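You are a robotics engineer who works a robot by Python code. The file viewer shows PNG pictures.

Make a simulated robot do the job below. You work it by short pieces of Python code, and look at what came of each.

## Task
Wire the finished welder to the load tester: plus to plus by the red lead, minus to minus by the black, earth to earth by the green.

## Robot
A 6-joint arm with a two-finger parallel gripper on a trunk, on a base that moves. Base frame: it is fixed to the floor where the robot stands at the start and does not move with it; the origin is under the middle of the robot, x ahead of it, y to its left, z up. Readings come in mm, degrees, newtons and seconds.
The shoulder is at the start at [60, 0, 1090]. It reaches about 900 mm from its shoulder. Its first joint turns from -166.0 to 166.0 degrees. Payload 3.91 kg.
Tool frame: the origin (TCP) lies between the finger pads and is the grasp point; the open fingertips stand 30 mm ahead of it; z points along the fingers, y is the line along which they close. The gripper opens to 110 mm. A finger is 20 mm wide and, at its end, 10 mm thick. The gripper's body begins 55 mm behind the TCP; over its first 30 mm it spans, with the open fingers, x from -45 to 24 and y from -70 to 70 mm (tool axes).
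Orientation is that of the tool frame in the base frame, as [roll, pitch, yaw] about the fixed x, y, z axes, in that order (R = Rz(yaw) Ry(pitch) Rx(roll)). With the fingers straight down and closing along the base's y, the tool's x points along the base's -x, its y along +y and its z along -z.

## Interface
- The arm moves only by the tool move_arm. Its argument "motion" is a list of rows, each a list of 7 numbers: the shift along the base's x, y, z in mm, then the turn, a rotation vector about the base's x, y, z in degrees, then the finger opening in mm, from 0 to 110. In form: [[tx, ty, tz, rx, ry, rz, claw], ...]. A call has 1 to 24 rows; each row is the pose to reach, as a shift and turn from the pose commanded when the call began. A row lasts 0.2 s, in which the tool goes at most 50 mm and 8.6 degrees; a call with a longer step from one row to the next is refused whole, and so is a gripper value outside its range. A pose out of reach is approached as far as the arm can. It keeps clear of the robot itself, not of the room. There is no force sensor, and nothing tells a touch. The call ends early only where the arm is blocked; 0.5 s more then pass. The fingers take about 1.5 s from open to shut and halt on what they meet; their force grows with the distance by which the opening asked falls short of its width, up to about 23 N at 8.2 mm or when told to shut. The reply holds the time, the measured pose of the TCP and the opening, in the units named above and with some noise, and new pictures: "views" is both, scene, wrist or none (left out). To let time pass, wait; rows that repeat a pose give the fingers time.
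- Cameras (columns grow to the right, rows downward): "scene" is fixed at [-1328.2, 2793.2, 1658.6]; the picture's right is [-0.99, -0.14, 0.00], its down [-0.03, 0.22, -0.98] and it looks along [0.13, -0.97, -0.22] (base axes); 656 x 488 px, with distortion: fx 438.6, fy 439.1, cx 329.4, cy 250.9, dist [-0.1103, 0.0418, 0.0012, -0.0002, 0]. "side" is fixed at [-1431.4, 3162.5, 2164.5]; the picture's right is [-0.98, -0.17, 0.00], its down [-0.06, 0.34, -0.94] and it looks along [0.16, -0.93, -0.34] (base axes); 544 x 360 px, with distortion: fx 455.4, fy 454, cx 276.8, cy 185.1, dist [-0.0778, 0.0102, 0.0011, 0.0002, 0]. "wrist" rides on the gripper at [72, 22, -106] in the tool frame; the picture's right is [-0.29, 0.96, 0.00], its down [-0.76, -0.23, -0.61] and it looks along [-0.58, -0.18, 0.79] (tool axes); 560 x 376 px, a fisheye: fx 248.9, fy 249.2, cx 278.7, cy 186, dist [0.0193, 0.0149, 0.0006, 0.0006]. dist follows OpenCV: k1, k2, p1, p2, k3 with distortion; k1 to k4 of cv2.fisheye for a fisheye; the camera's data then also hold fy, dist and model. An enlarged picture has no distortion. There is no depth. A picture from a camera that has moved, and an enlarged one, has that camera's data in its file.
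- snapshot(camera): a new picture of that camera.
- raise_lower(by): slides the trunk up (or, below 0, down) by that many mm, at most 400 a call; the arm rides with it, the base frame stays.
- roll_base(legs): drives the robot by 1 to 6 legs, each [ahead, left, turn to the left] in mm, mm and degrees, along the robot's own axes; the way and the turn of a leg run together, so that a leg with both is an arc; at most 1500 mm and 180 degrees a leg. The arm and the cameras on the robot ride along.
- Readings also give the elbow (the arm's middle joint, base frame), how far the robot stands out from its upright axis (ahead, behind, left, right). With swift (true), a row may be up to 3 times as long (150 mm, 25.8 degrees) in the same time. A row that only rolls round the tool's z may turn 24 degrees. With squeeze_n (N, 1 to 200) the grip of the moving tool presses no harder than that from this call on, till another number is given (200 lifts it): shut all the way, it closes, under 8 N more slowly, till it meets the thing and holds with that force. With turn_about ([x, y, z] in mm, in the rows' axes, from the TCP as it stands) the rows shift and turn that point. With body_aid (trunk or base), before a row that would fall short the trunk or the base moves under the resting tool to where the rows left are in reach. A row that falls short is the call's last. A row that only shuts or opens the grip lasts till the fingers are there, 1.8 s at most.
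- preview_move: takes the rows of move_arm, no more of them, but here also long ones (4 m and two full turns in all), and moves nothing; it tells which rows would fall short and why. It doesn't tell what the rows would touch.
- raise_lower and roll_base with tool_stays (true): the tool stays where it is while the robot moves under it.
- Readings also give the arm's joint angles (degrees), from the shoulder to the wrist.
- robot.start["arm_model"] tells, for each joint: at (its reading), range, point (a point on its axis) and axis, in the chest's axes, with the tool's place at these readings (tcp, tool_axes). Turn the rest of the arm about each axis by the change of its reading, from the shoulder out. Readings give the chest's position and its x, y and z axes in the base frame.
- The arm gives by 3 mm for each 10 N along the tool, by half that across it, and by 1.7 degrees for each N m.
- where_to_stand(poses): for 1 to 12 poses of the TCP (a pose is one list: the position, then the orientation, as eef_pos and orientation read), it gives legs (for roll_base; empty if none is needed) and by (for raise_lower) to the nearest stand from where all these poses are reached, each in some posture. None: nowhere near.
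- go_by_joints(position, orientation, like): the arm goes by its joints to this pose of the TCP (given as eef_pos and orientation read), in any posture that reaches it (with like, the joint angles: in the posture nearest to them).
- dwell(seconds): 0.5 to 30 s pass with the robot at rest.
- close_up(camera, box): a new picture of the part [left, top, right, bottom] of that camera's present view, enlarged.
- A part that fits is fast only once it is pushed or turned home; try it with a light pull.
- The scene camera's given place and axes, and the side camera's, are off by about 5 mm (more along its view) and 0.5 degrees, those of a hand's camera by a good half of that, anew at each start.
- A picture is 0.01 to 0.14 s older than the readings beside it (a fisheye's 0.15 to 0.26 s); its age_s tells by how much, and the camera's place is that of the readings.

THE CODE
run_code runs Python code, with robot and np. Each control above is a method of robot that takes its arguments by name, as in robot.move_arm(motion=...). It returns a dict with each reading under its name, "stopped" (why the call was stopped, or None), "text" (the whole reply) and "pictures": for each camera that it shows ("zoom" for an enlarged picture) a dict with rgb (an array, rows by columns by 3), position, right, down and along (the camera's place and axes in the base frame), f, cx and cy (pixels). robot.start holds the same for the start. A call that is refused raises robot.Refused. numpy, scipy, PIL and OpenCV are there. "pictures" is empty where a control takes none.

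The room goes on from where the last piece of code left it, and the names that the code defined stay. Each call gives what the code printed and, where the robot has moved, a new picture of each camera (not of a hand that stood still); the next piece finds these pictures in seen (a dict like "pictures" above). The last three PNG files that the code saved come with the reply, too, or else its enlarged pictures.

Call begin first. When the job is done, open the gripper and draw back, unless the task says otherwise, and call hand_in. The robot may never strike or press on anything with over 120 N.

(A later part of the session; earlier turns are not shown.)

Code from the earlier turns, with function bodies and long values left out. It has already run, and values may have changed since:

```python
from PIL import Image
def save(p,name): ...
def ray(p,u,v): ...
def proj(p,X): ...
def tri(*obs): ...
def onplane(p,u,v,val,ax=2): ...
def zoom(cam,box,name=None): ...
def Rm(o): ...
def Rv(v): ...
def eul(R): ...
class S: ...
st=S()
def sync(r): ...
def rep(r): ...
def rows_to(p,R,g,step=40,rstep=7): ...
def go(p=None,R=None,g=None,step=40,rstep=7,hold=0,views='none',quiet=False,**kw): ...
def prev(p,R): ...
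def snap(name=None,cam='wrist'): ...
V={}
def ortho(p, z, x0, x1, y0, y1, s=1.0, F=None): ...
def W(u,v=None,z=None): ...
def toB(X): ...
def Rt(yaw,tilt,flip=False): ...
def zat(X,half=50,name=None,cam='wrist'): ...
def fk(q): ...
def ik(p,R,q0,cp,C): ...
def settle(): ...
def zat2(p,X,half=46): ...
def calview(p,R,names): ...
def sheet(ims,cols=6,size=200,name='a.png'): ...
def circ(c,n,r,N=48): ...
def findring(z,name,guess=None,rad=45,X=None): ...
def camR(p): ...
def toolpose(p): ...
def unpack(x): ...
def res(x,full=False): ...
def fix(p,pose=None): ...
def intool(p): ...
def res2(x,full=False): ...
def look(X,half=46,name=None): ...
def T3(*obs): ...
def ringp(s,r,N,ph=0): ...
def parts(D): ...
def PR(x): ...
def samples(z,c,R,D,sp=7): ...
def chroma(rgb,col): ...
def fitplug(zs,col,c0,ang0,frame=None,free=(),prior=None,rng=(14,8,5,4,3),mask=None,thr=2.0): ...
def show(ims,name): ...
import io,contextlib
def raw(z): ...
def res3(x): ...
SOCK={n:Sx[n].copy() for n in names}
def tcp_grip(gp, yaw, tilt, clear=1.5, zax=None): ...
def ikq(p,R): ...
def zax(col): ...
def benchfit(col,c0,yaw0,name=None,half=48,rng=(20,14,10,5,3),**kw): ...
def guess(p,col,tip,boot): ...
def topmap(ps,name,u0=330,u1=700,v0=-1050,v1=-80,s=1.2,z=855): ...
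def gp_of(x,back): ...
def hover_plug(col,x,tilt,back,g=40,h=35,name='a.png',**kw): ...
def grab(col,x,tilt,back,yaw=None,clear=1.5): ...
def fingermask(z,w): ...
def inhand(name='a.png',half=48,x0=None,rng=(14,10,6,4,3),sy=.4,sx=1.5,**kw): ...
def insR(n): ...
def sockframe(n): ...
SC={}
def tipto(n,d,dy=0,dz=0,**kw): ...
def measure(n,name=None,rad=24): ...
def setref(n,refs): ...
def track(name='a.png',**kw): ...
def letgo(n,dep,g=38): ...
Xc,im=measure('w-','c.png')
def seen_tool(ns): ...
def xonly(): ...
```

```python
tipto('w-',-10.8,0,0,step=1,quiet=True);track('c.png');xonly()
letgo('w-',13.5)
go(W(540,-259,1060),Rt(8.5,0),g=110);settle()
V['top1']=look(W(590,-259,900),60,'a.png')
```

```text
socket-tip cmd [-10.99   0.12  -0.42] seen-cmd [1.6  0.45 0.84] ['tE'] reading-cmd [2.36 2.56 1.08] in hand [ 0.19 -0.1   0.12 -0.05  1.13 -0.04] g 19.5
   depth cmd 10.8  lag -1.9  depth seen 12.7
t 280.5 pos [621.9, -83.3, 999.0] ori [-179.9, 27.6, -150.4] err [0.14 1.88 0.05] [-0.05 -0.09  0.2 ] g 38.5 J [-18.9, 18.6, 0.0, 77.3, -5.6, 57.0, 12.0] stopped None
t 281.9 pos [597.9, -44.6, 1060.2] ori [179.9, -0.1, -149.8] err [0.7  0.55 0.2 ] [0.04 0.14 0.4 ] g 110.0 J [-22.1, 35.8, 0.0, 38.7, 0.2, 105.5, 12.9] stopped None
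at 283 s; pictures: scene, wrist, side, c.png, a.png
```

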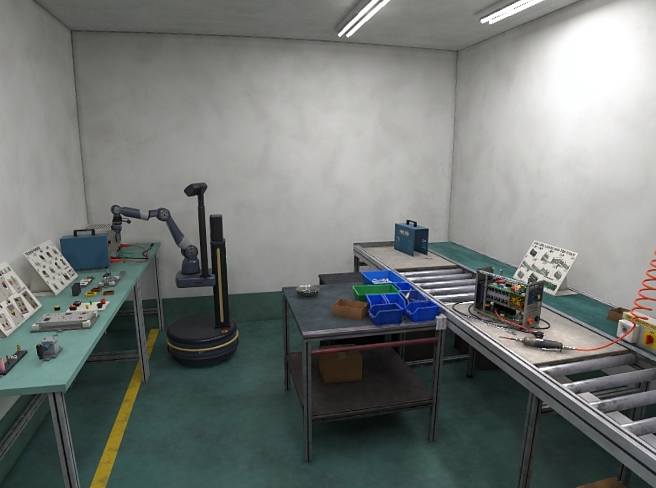

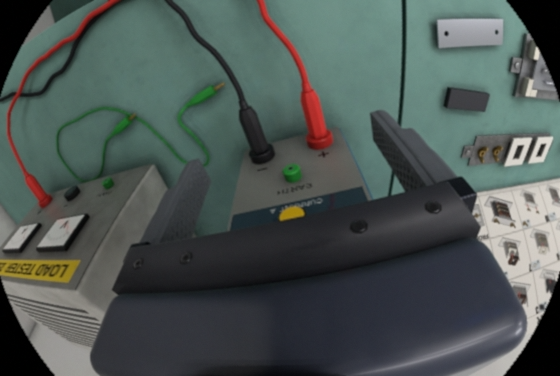

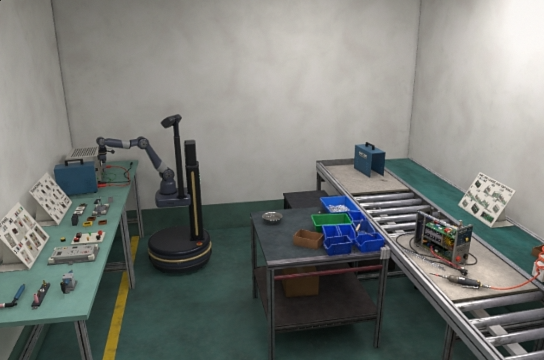

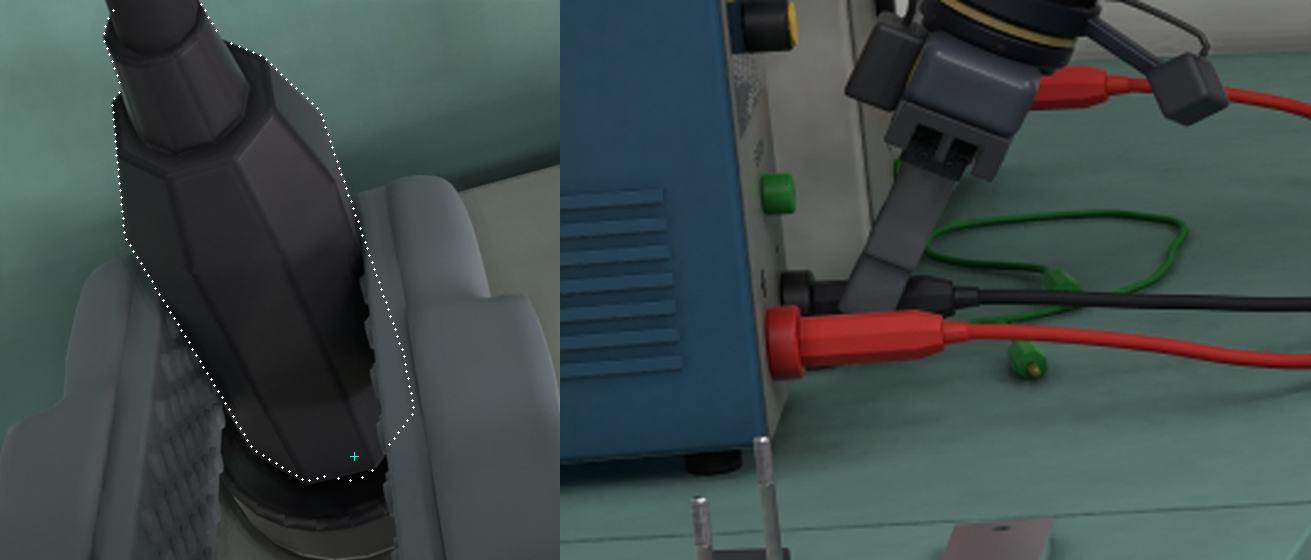

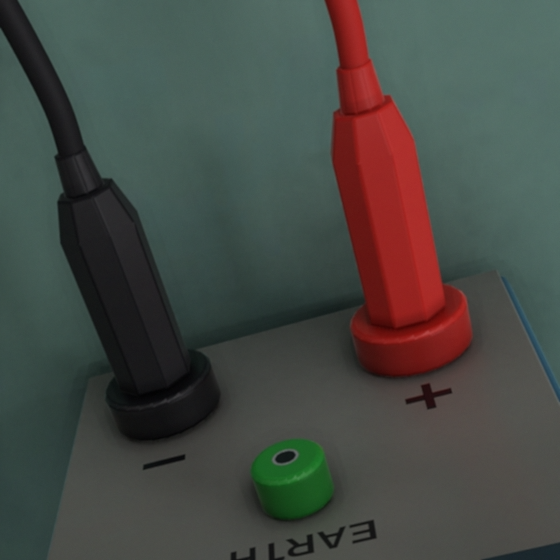

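```python
def seat(z,n,col,name=None,**kw):
    F=sockframe(n);c0=F.T@SOCK[n]
    with contextlib.redirect_stdout(io.StringIO()):
        o=fitplug([z],col,c0,[0,0,0],frame=F,rng=(14,10,5,3),prior=lambda x:np.r_[(x[2]-c0[2])/.05,x[4]/.3],mask=lambda zi,q:np.linalg.norm(q-proj(z,SOCK[n])[0])<0.16*z['f']*(.55 if col!='g' else .35)*200/np.linalg.norm(z['position']-SOCK[n]),**kw)
    print(n,'front face rel. socket',o[0][:3]-c0,'angles',o[0][3:]);return o[4][0]
z=V['top1'];c,P,q,rr=findring(z,'wE',None,rad=16);print(sockframe('w').T@(onplane(z,*c,SOCK['wE'][2])-SOCK['wE']))
show([seat(z,'w-','k'),seat(z,'w+','r')],'a.png')
go(W(430,-450,1100),Rt(0,0),quiet=True)
r=robot.roll_base(legs=[[0,-180,0]]); sync(r); print(toB(st.p),r['robot x, y, heading'])
go(W(400,-650,1130),Rt(0,0));settle()
topmap([fix(snap())],'b.png',u0=280)
```

```text
[-2.68 -0.74  0.  ]
w- front face rel. socket [-3.25 -0.42  0.  ] angles [-0.1   0.    0.42]
w+ front face rel. socket [-2.91 -0.77  0.  ] angles [ 0.09 -0.02  0.73]
[ 429.71 -629.17 1100.6 ] [223.3, -588.6, 20.6]
t 286.5 pos [607.8, -460.4, 1130.3] ori [-180.0, 0.3, -158.5] err [-0.99 -0.1   0.3 ] [ 0.11 -0.28  0.2 ] g 110.0 J [2.7, 7.0, 0.0, 64.4, 0.0, 108.4, -3.5] stopped None
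at 287 s; pictures: scene, wrist, side, a.png, b.png
```

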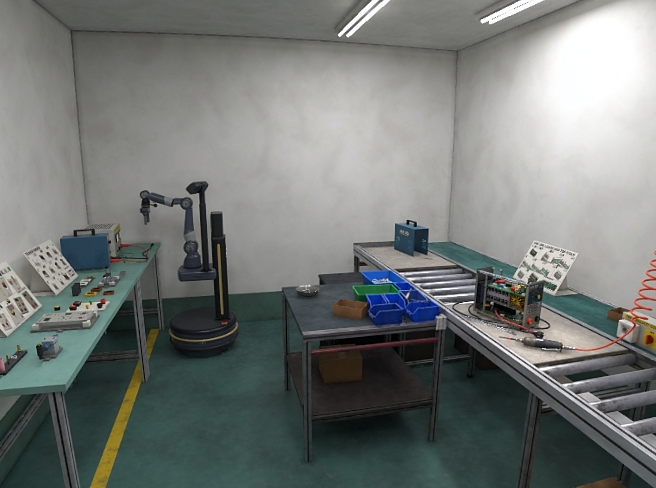

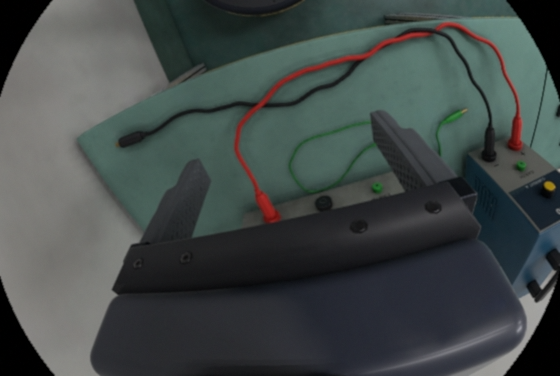

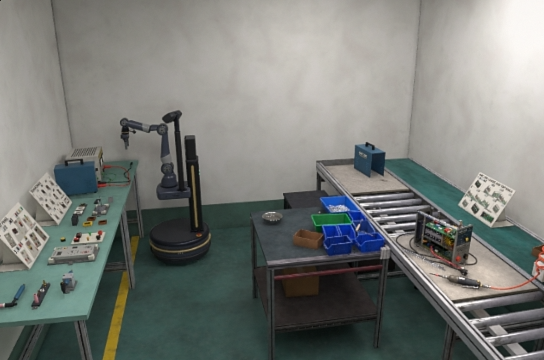

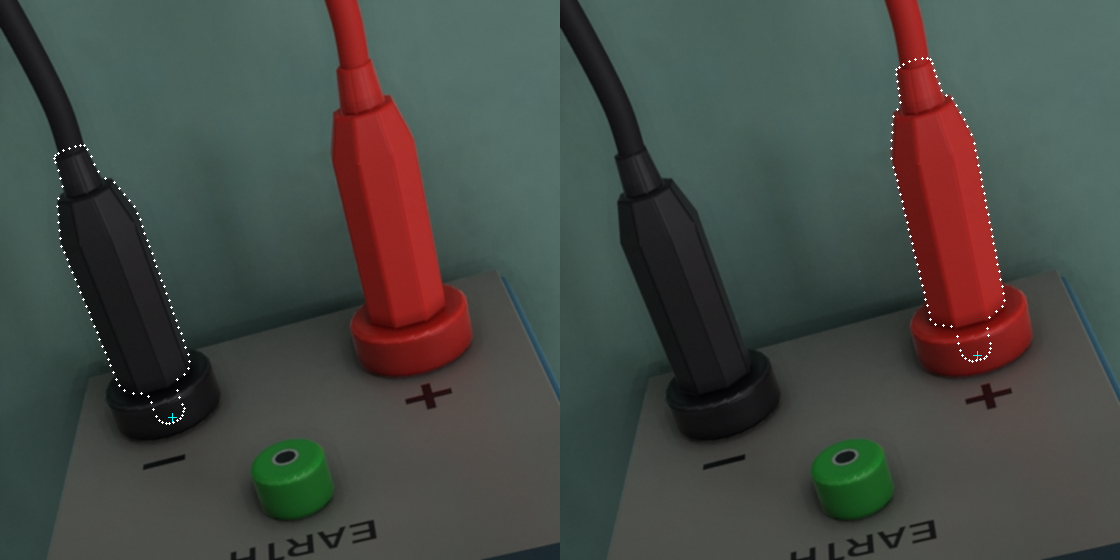

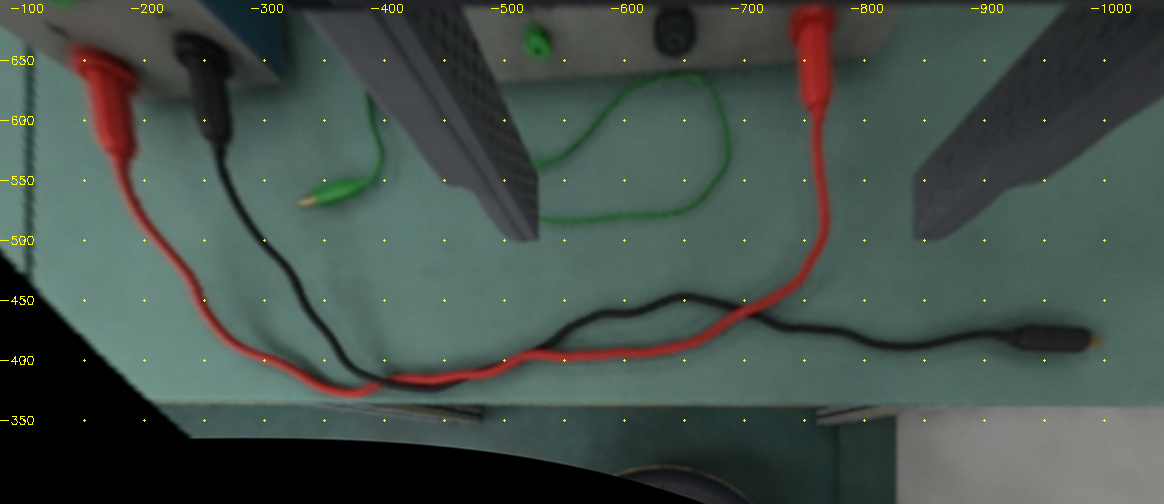

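```python
go(W(430,-850,1030),Rt(-60,20),g=40,quiet=True)
o=hover_plug('k',np.array([419,-977,860.6,-91,0,0]),28,22,rng=(40,30,20,14,10,5,3))
```

```text
t 291.5 pos [732.1, -727.9, 917.4] ori [179.9, 27.6, 110.3] err [-1.79 -0.62 -0.88] [0.41 0.06 0.05] g 40.3 J [30.4, 23.3, 0.0, 85.7, -27.8, 59.4, 71.9] stopped None
fit k [ 417.57 -974.97  860.64  -92.91    0.11    3.53] sd [0.04 0.11 0.05 0.07 0.15 0.5 ] n 96 med 0.19
at 292 s; pictures: scene, wrist, side, a.png
```

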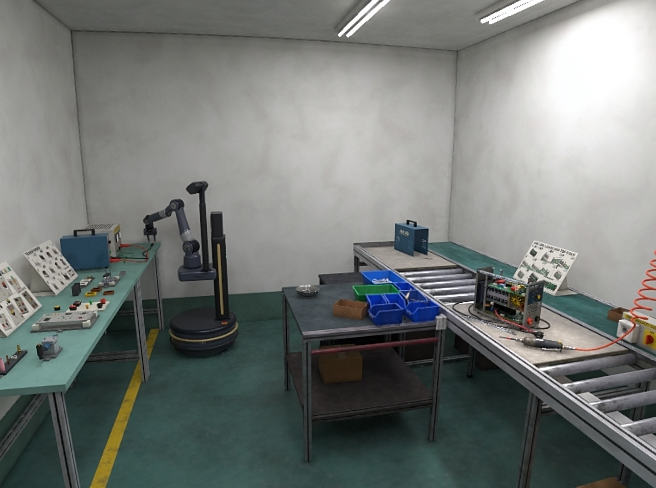

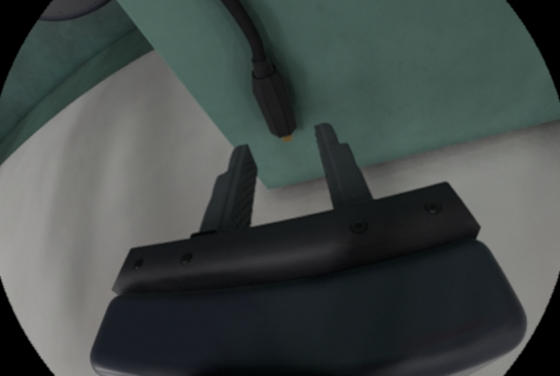

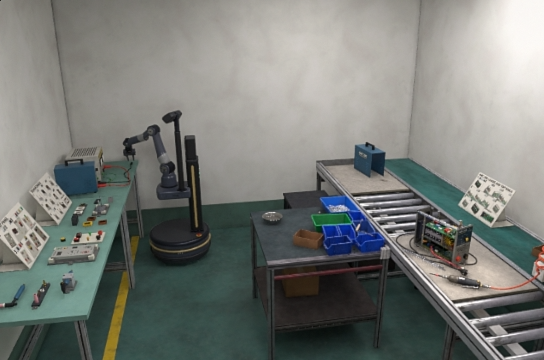

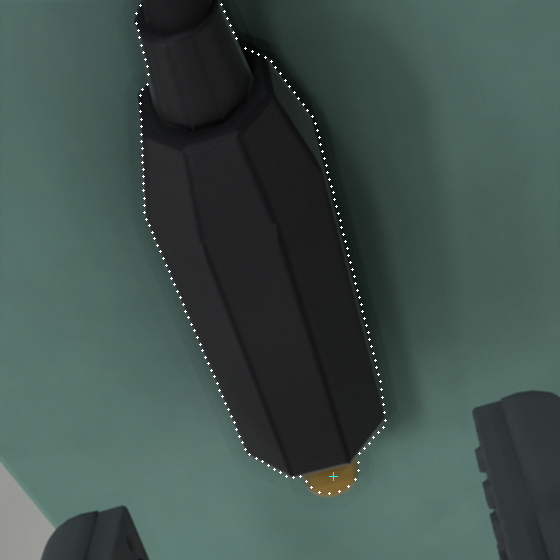

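```python
grab('k',o[0],28,22)
go(st.p+[0,0,10],step=5,quiet=True);settle();o=inhand('a.png')
print(ikq(W(250,-925,885),Rt(-106,28)))
go(W(340,-943,893),Rt(-98,28),step=8,quiet=True)
go(W(250,-925,885),Rt(-106,28),step=8);settle()
zoom('side',[95,145,165,205],'c.png')
zoom('scene',[110,220,180,285],'b.png')
```

```text
t 293.7 pos [732.1, -724.4, 884.2] ori [-180.0, 27.7, 108.7] err [-0.75  1.15  0.92] [0.28 0.1  0.31] g 40.3 J [29.9, 26.0, 0.0, 88.6, -29.9, 55.5, 77.2] stopped None
t 294.7 pos [731.7, -724.3, 883.9] ori [-180.0, 27.7, 108.3] err [-1.15  1.25  0.62] [ 0.28  0.09 -0.09] g 19.4 J [29.9, 26.1, 0.0, 88.5, -30.0, 55.7, 77.7] stopped None
expected in hand [ 32.81   0.   -22.63]
fit k [ 35.04  -0.15 -23.25   0.36   1.7    0.53] sd [0.27 0.08 0.15 0.07 0.2  0.44] n 91 med 0.34
tip in H [ 50.33  -0.05 -22.8 ]
(array([ 42.,   8.,   0., 111., -32.,  52.,  82.]), np.float64(0.0))
t 301.4 pos [567.6, -770.8, 884.9] ori [179.9, 28.0, 95.5] err [-1.33  0.2  -0.1 ] [ 0.01 -0.09  0.25] g 19.4 J [42.0, 7.6, 0.0, 111.7, -32.1, 51.9, 81.4] stopped None
at 302 s; pictures: scene, wrist, side, a.png, c.png, b.png
```

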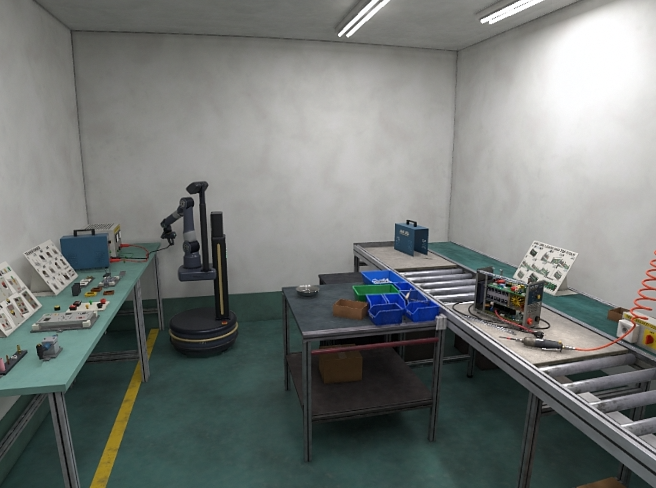

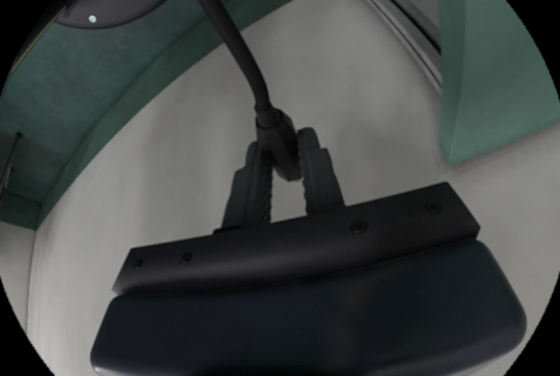

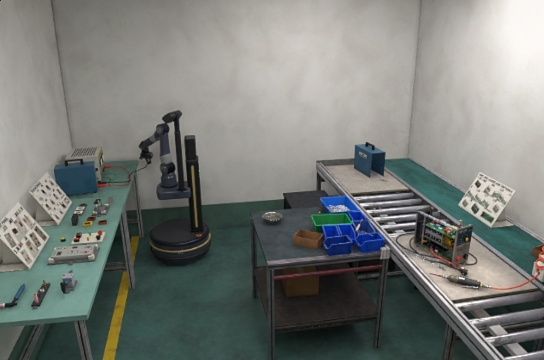

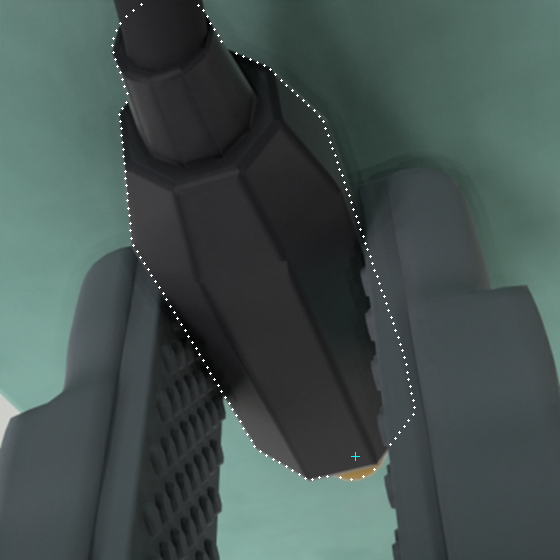

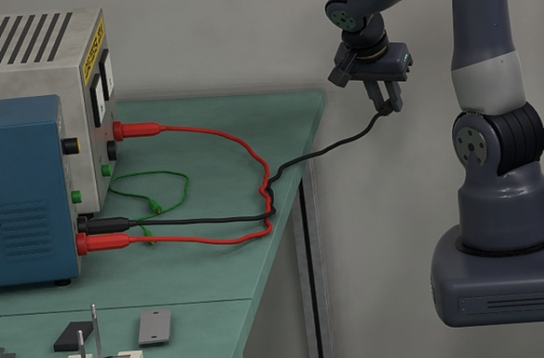

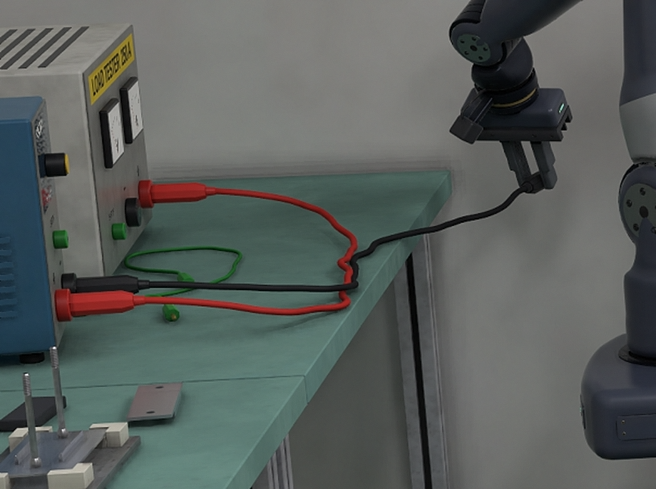

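```python
go(W(320,-850,950),Rt(-70,28),step=10,quiet=True)
go(W(410,-710,960),Rt(-15,28),step=10,quiet=True)
tipto('t-',50,6,25,step=10);settle()
o=inhand('a.png',x0=np.r_[st.c0,0,0,0])
tipto('t-',35,6,0,step=8);settle()
o=inhand('a.png',x0=st.x)
im=setref('t-',['tE']);Image.fromarray(im).save('b.png')
zoom('scene',[100,215,180,290],'c.png')
```

```text
t 312.0 pos [718.2, -406.9, 952.6] ori [-180.0, 26.2, -155.1] err [-1.73  0.25 -1.68] [-0.03  0.09  0.16] g 19.4 J [1.7, 14.0, 0.0, 90.8, 3.4, 49.1, -7.5] stopped None
fit k [ 33.26   0.02 -22.63  -0.24   0.38   0.86] sd [0.17 0.06 0.11 0.07 0.16 0.37] n 102 med 0.33
tip in H [ 48.56  -0.04 -22.53]
t 313.9 pos [732.8, -400.4, 928.5] ori [180.0, 27.5, -154.4] err [-2.04  0.34  0.66] [-0.05  0.11  0.26] g 19.4 J [1.8, 17.4, 0.0, 91.7, 4.5, 43.7, -9.1] stopped None
fit k [ 33.22   0.18 -22.29  -0.04   0.73   0.83] sd [0.17 0.08 0.14 0.09 0.18 0.38] n 103 med 0.35
tip in H [ 48.51   0.17 -22.1 ]
t- q 81 r 5.29 by readings [ 0.   -0.38 -0.31] by command [ 1.74 -0.83 -0.05] socket-tip [36.79 -7.04 -0.48]
at 315 s; pictures: scene, wrist, side, a.png, b.png, c.png
```

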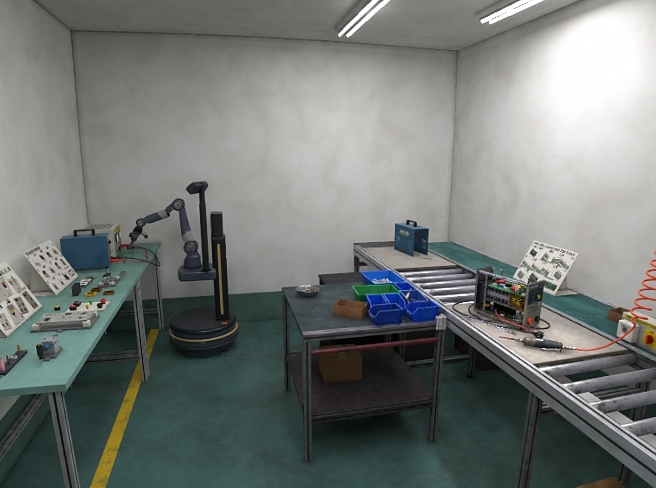

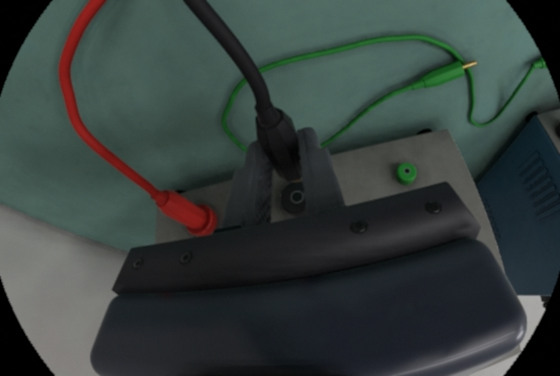

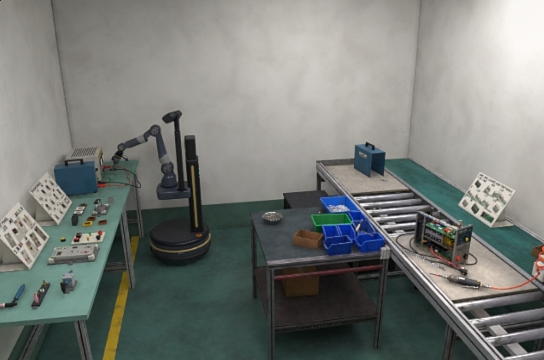

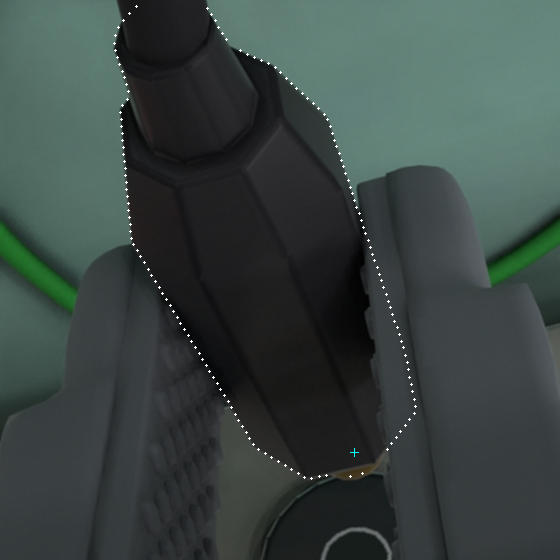

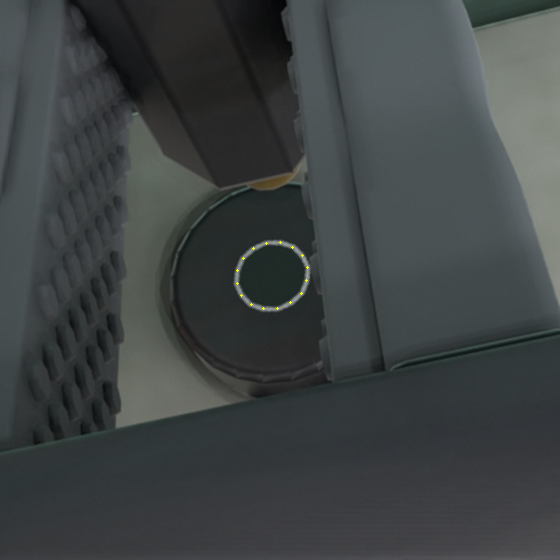

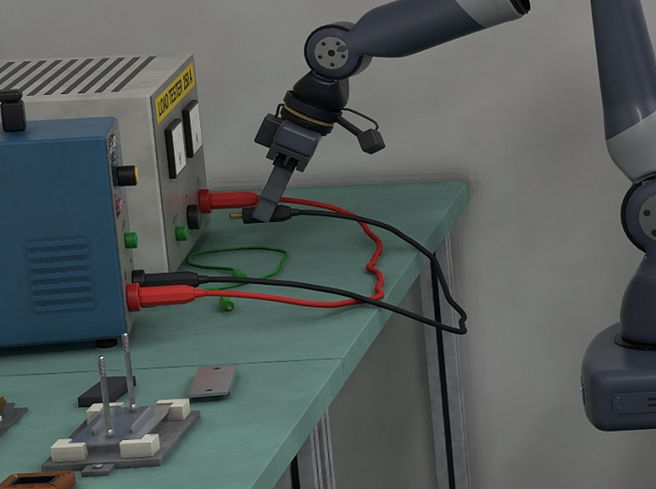

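```python
tipto('t-',18,1.5,0,step=6,quiet=True);settle();Xc,im=measure('t-','c.png');
im=setref('t-',['tE']);SC['t-']=(SC['t-']+Xc)/2
tipto('t-',4,0,0,step=4,quiet=True);track('a.png');xonly()
tipto('t-',-6,0,0,step=1.5,quiet=True);track('b.png');xonly()
```

```text
t- q 47 r 5.25 by readings [-0.    0.26 -1.14] by command [ 1.74 -1.32 -0.45] socket-tip [18.   -1.99 -0.4 ]
t- q 46 r 5.25 by readings [ 0.    0.26 -1.14] by command [ 1.74 -1.31 -0.45] socket-tip [18.   -1.98 -0.4 ]
socket-tip cmd [3.96 0.03 0.38] seen-cmd [ 0.2  -0.8  -0.39] ['tE'] reading-cmd [-1.38  1.02 -0.76] in hand [ 0.04 -0.03 -0.3  -0.01 -0.3   0.18] g 19.4
   depth cmd -4.0  lag -0.6  depth seen -3.4
socket-tip cmd [-6.14 -0.05  0.38] seen-cmd [-0.32  0.74  0.11] ['tE'] reading-cmd [-2.58  1.87  0.84] in hand [ 0.15  0.03 -0.33  0.08 -0.2   0.22] g 19.4
   depth cmd 6.0  lag 0.9  depth seen 5.1
at 320 s; pictures: scene, wrist, side, c.png, a.png, b.png
```

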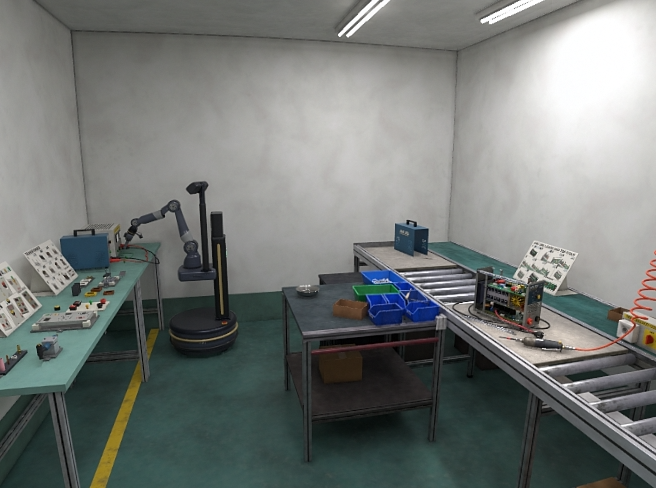

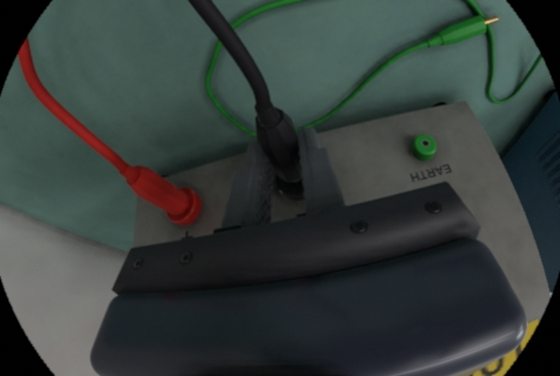

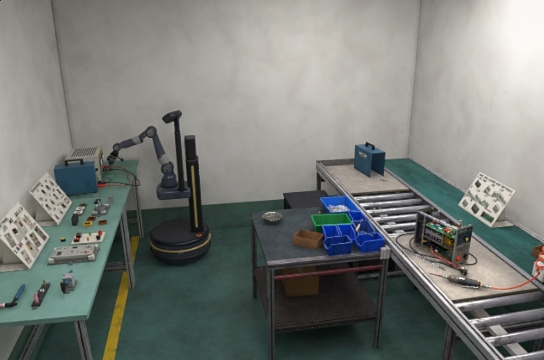

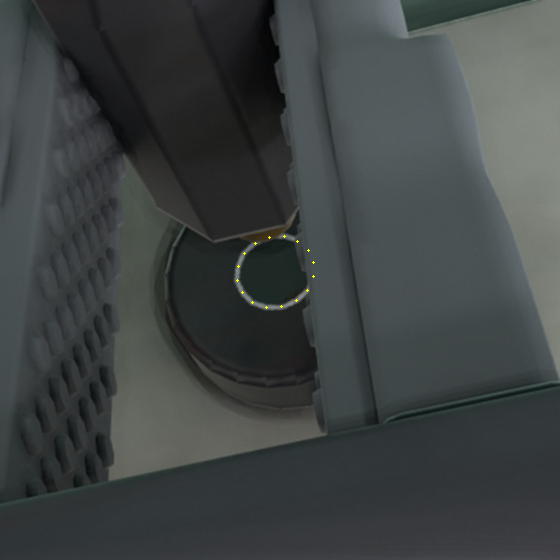

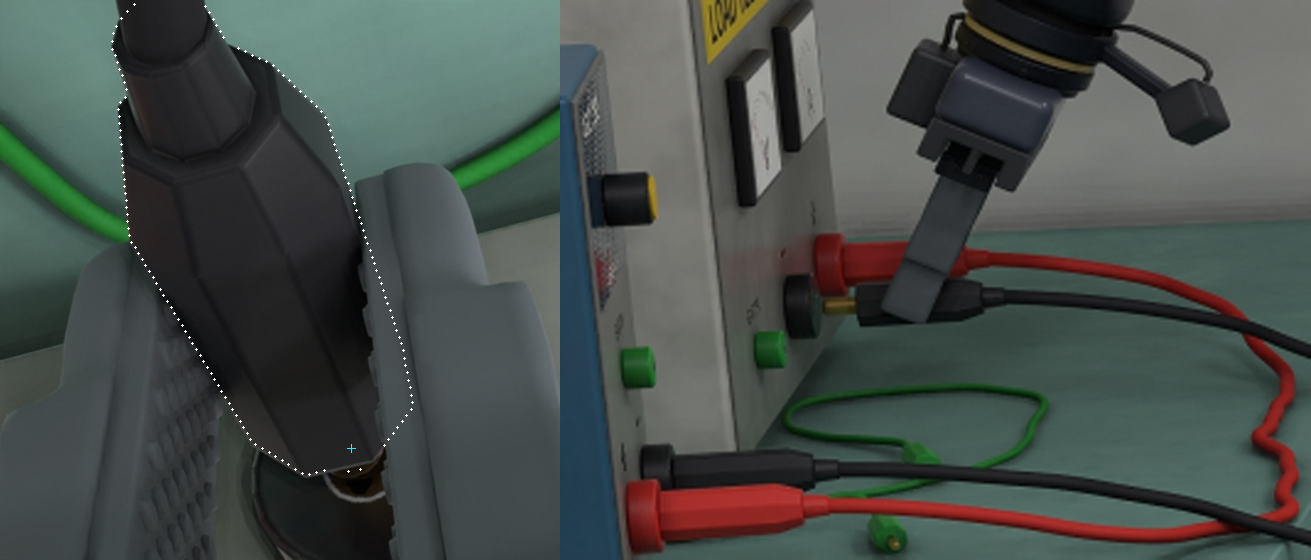

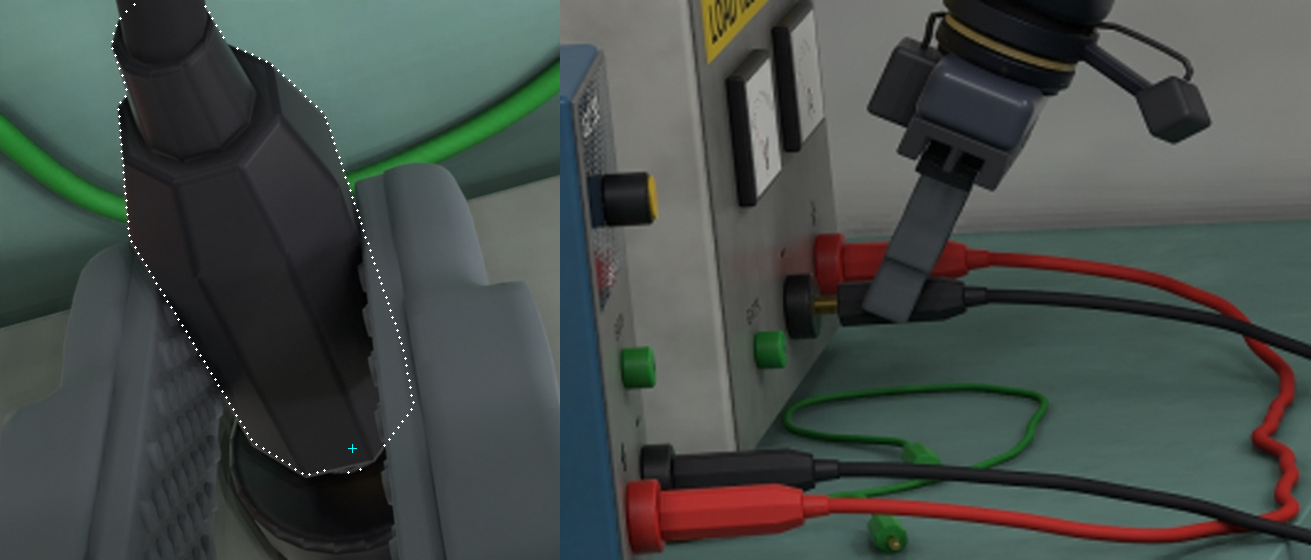

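```python
tipto('t-',-15,0,0,step=1.5,quiet=True);track('a.png');xonly()
tipto('t-',-19,0,0,step=1,quiet=True);track('b.png');xonly()
tipto('t-',-21,0,0,step=1,quiet=True);track('b.png');xonly()
tipto('t-',-12.5,0,0,step=1.5,quiet=True);track('c.png');xonly()
```

```text
socket-tip cmd [-15.14  -0.09   0.38] seen-cmd [-1.33  1.75 -0.68] ['tE'] reading-cmd [-4.17  2.38  1.04] in hand [ 0.14  0.05 -0.33  0.16 -0.17  0.21] g 19.4
   depth cmd 15.0  lag 3.5  depth seen 11.5
socket-tip cmd [-19.2   -0.14   0.37] seen-cmd [-1.45  1.73 -0.86] ['tE'] reading-cmd [-4.85  1.92  1.14] in hand [ 0.21  0.07 -0.35  0.24 -0.07  0.07] g 19.4
   depth cmd 19.0  lag 3.7  depth seen 15.3
socket-tip cmd [-21.19  -0.05   0.63] seen-cmd [-1.96  2.06 -1.4 ] ['tE'] reading-cmd [-6.14  2.03 -0.06] in hand [ 0.2  -0.01 -0.58  0.22 -0.2   0.15] g 19.4
   depth cmd 21.0  lag 5.0  depth seen 16.0
socket-tip cmd [-12.71  -0.05   0.63] seen-cmd [ 1.28 -0.84  1.4 ] ['tE'] reading-cmd [ 1.93  1.35 -0.16] in hand [ 0.22 -0.01 -0.58  0.23 -0.17  0.13] g 19.4
   depth cmd 12.5  lag -3.3  depth seen 15.8
at 327 s; pictures: scene, wrist, side, a.png, b.png, c.png
```

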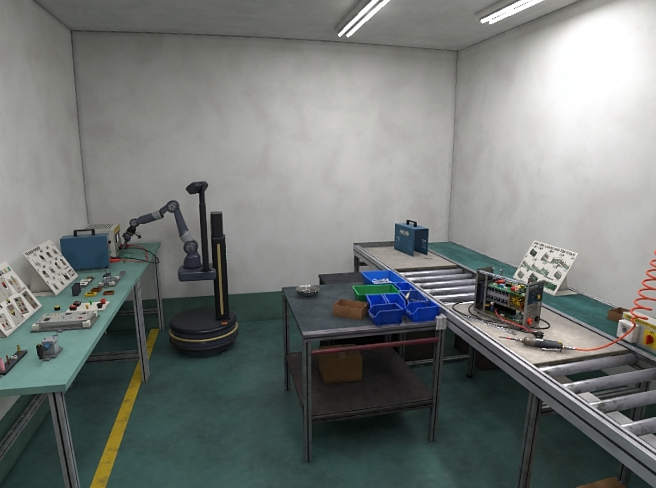

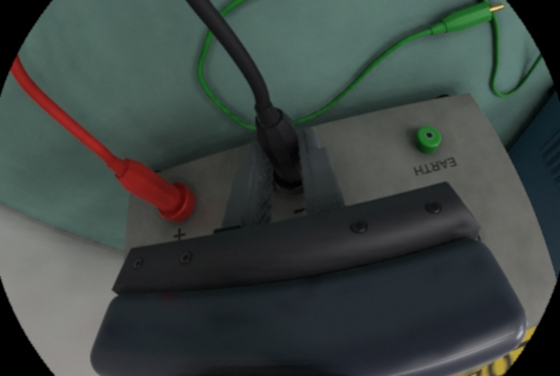

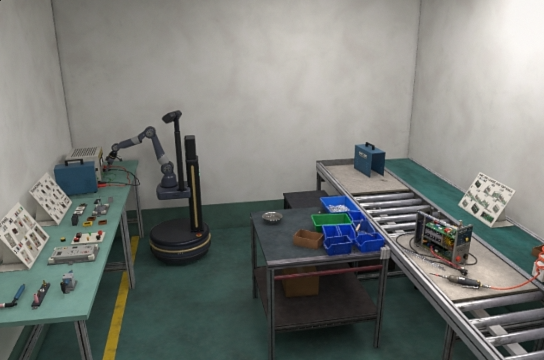

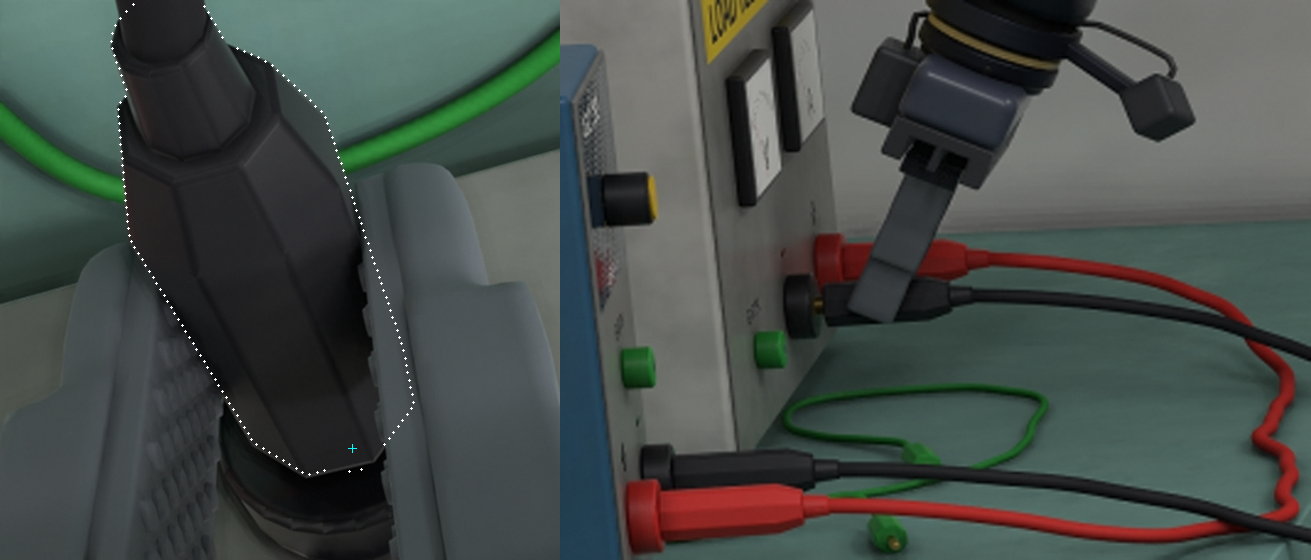

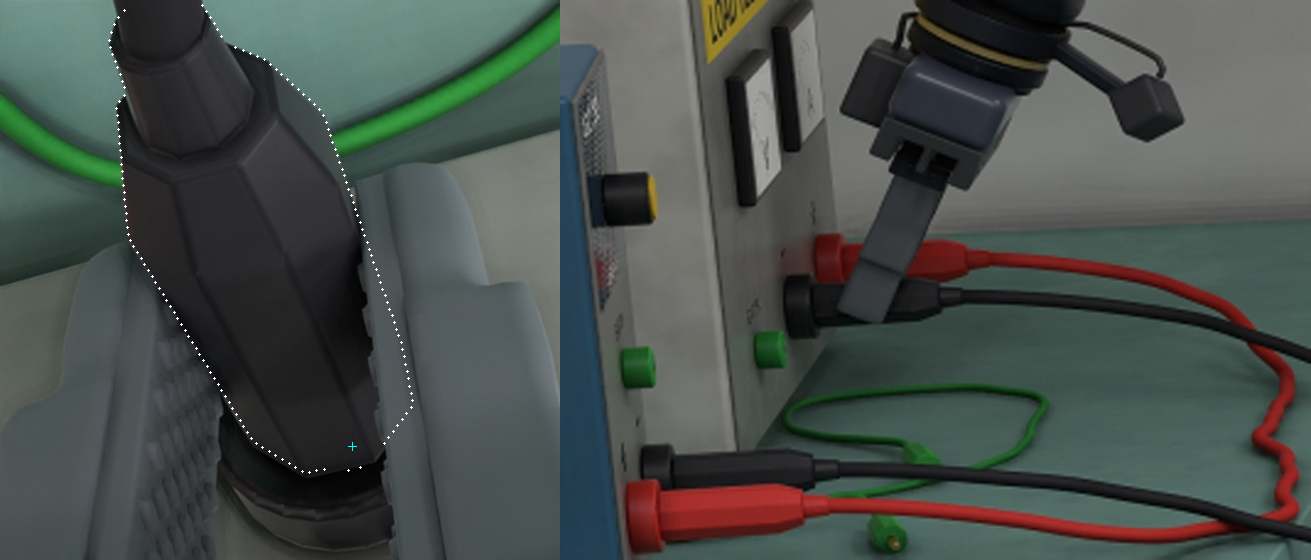

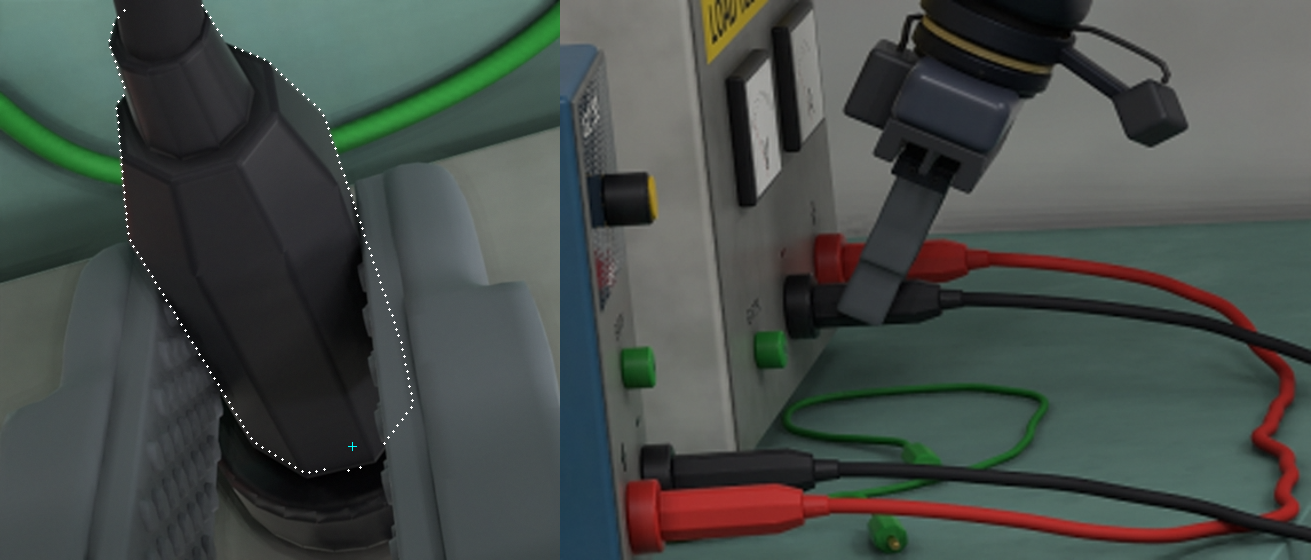

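```python
letgo('t-',15.8)
go(W(540,-650,1060),Rt(4,5),g=110);settle()
V['top2']=look(W(600,-650,900),100,'a.png')
go(W(500,-430,1030),Rt(0,5));settle()
V['g1']=look(W(560,-430,857),110,'b.png')
topmap([V['g1']],'c.png',u0=400,u1=700,v0=-700,v1=-250,s=2.2)
```

```text
t 332.0 pos [757.7, -398.4, 1005.6] ori [179.8, 27.3, -154.8] err [-1.05 -0.7   0.57] [0.17 0.05 0.15] g 38.4 J [2.6, 17.4, 0.0, 77.8, 4.1, 57.7, -8.5] stopped None
t 333.3 pos [739.6, -408.6, 1060.1] ori [-180.0, 4.8, -154.6] err [0.37 0.84 0.1 ] [-0.09  0.18  0.1 ] g 109.8 J [2.0, 25.7, 0.0, 53.8, 0.6, 95.8, -6.5] stopped None
t 336.2 pos [620.0, -218.4, 1030.9] ori [179.8, 5.0, -158.4] err [-2.04  0.6   0.9 ] [0.19 0.07 0.32] g 109.8 J [-25.8, 25.9, 0.0, 58.5, -2.0, 90.9, 24.8] stopped None
at 337 s; pictures: scene, wrist, side, a.png, b.png, c.png
```

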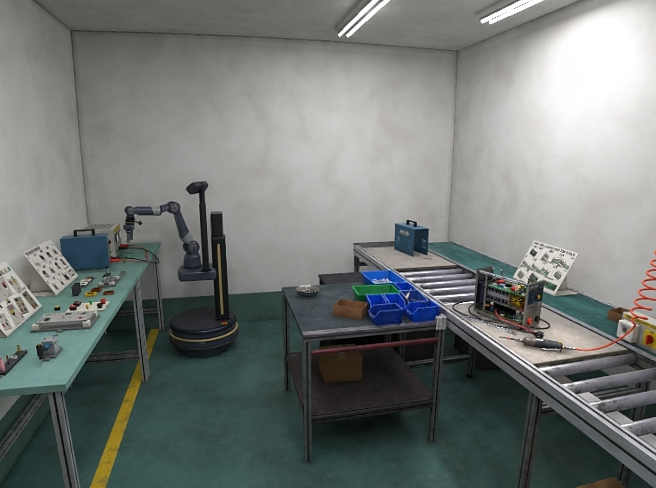

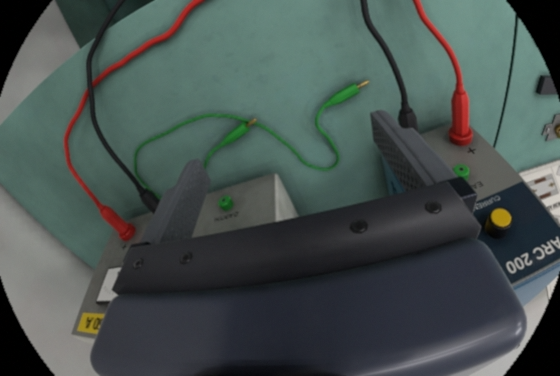

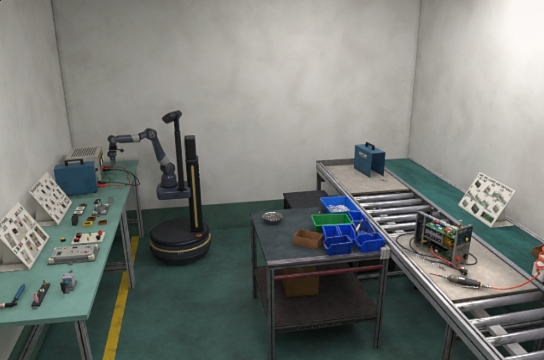

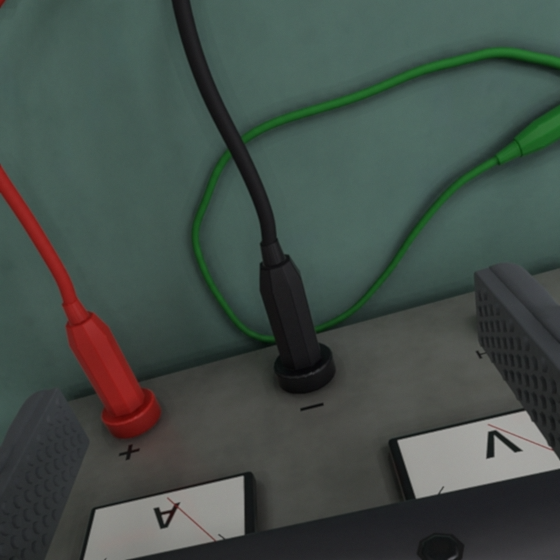

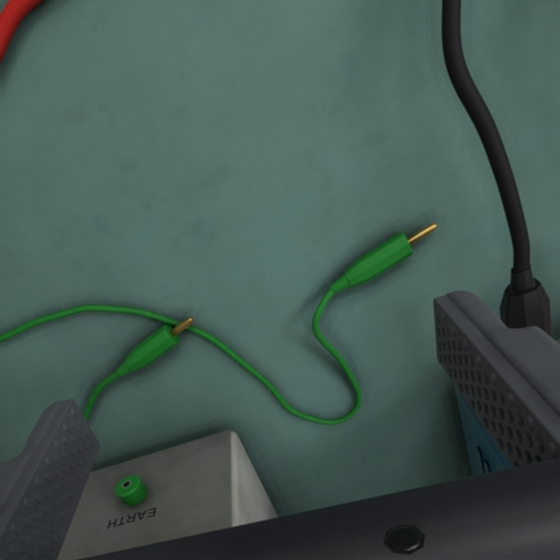

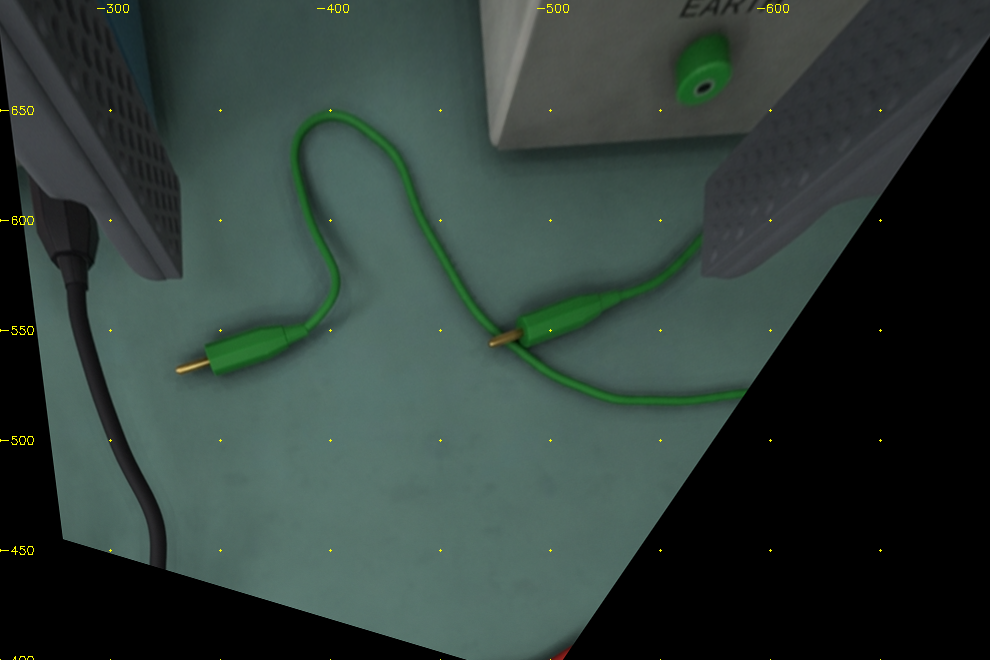

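```python
s=fix(snap())
K=T3((s,501,216),(fix(V['dz']),374,369),(fix(V['c']),304,83),(fix(V['b']),410,62));print('knob rel wE',sockframe('w').T@(K-SOCK['wE']))
c1,y1=guess(V['g1'],'g',(436,226),(332,288));print(c1,y1)
c2,y2=guess(V['g1'],'g',(191,320),(117,373));print(c2,y2)
go(W(460,-450,1040),Rt(10,15),g=34,quiet=True)
r=robot.roll_base(legs=[[0,130,0]]); sync(r); print(toB(st.p),r['robot x, y, heading'])
go(W(500,-360,1000),Rt(70,30),quiet=True)
x=np.r_[c1,857,y1,0,0]
p=tcp_grip(gp_of(x,13),98,30,1.2,857)
go(p+[-15,0,45],Rt(98,30),quiet=True,step=20)
go(p+[0,0,25],Rt(98,30),step=10);settle()
o=benchfit('g',x[:2],x[3],'a.png')
zoom('scene',[95,215,155,270],'c.png')
```

```text
[ 599.74 -260.13 1031.52] [2.23 1.7  2.38 3.21]
knob rel wE [-5.78 -0.58 74.22]
len 60.78870711885698
[ 535.91 -345.36] 106.66174624989358
len 61.652964606738244
[ 548.81 -487.08] 109.47206634698509
[ 460.25 -321.23 1040.8 ] [174.6, -468.0, 20.9]
t 343.8 pos [637.4, -145.5, 907.7] ori [179.8, 29.9, -61.0] err [-0.07  0.24 -0.08] [-0.17  0.1  -0.2 ] g 33.7 J [-4.2, 34.9, 0.0, 71.1, 30.6, 78.2, -101.6] stopped None
fit g [ 535.86 -345.71  856.95  107.84   -0.26    0.9 ] sd [0.03 0.09 0.05 0.08 0.14 1.1 ] n 115 med 0.49
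at 344 s; pictures: scene, wrist, side, a.png, c.png
```

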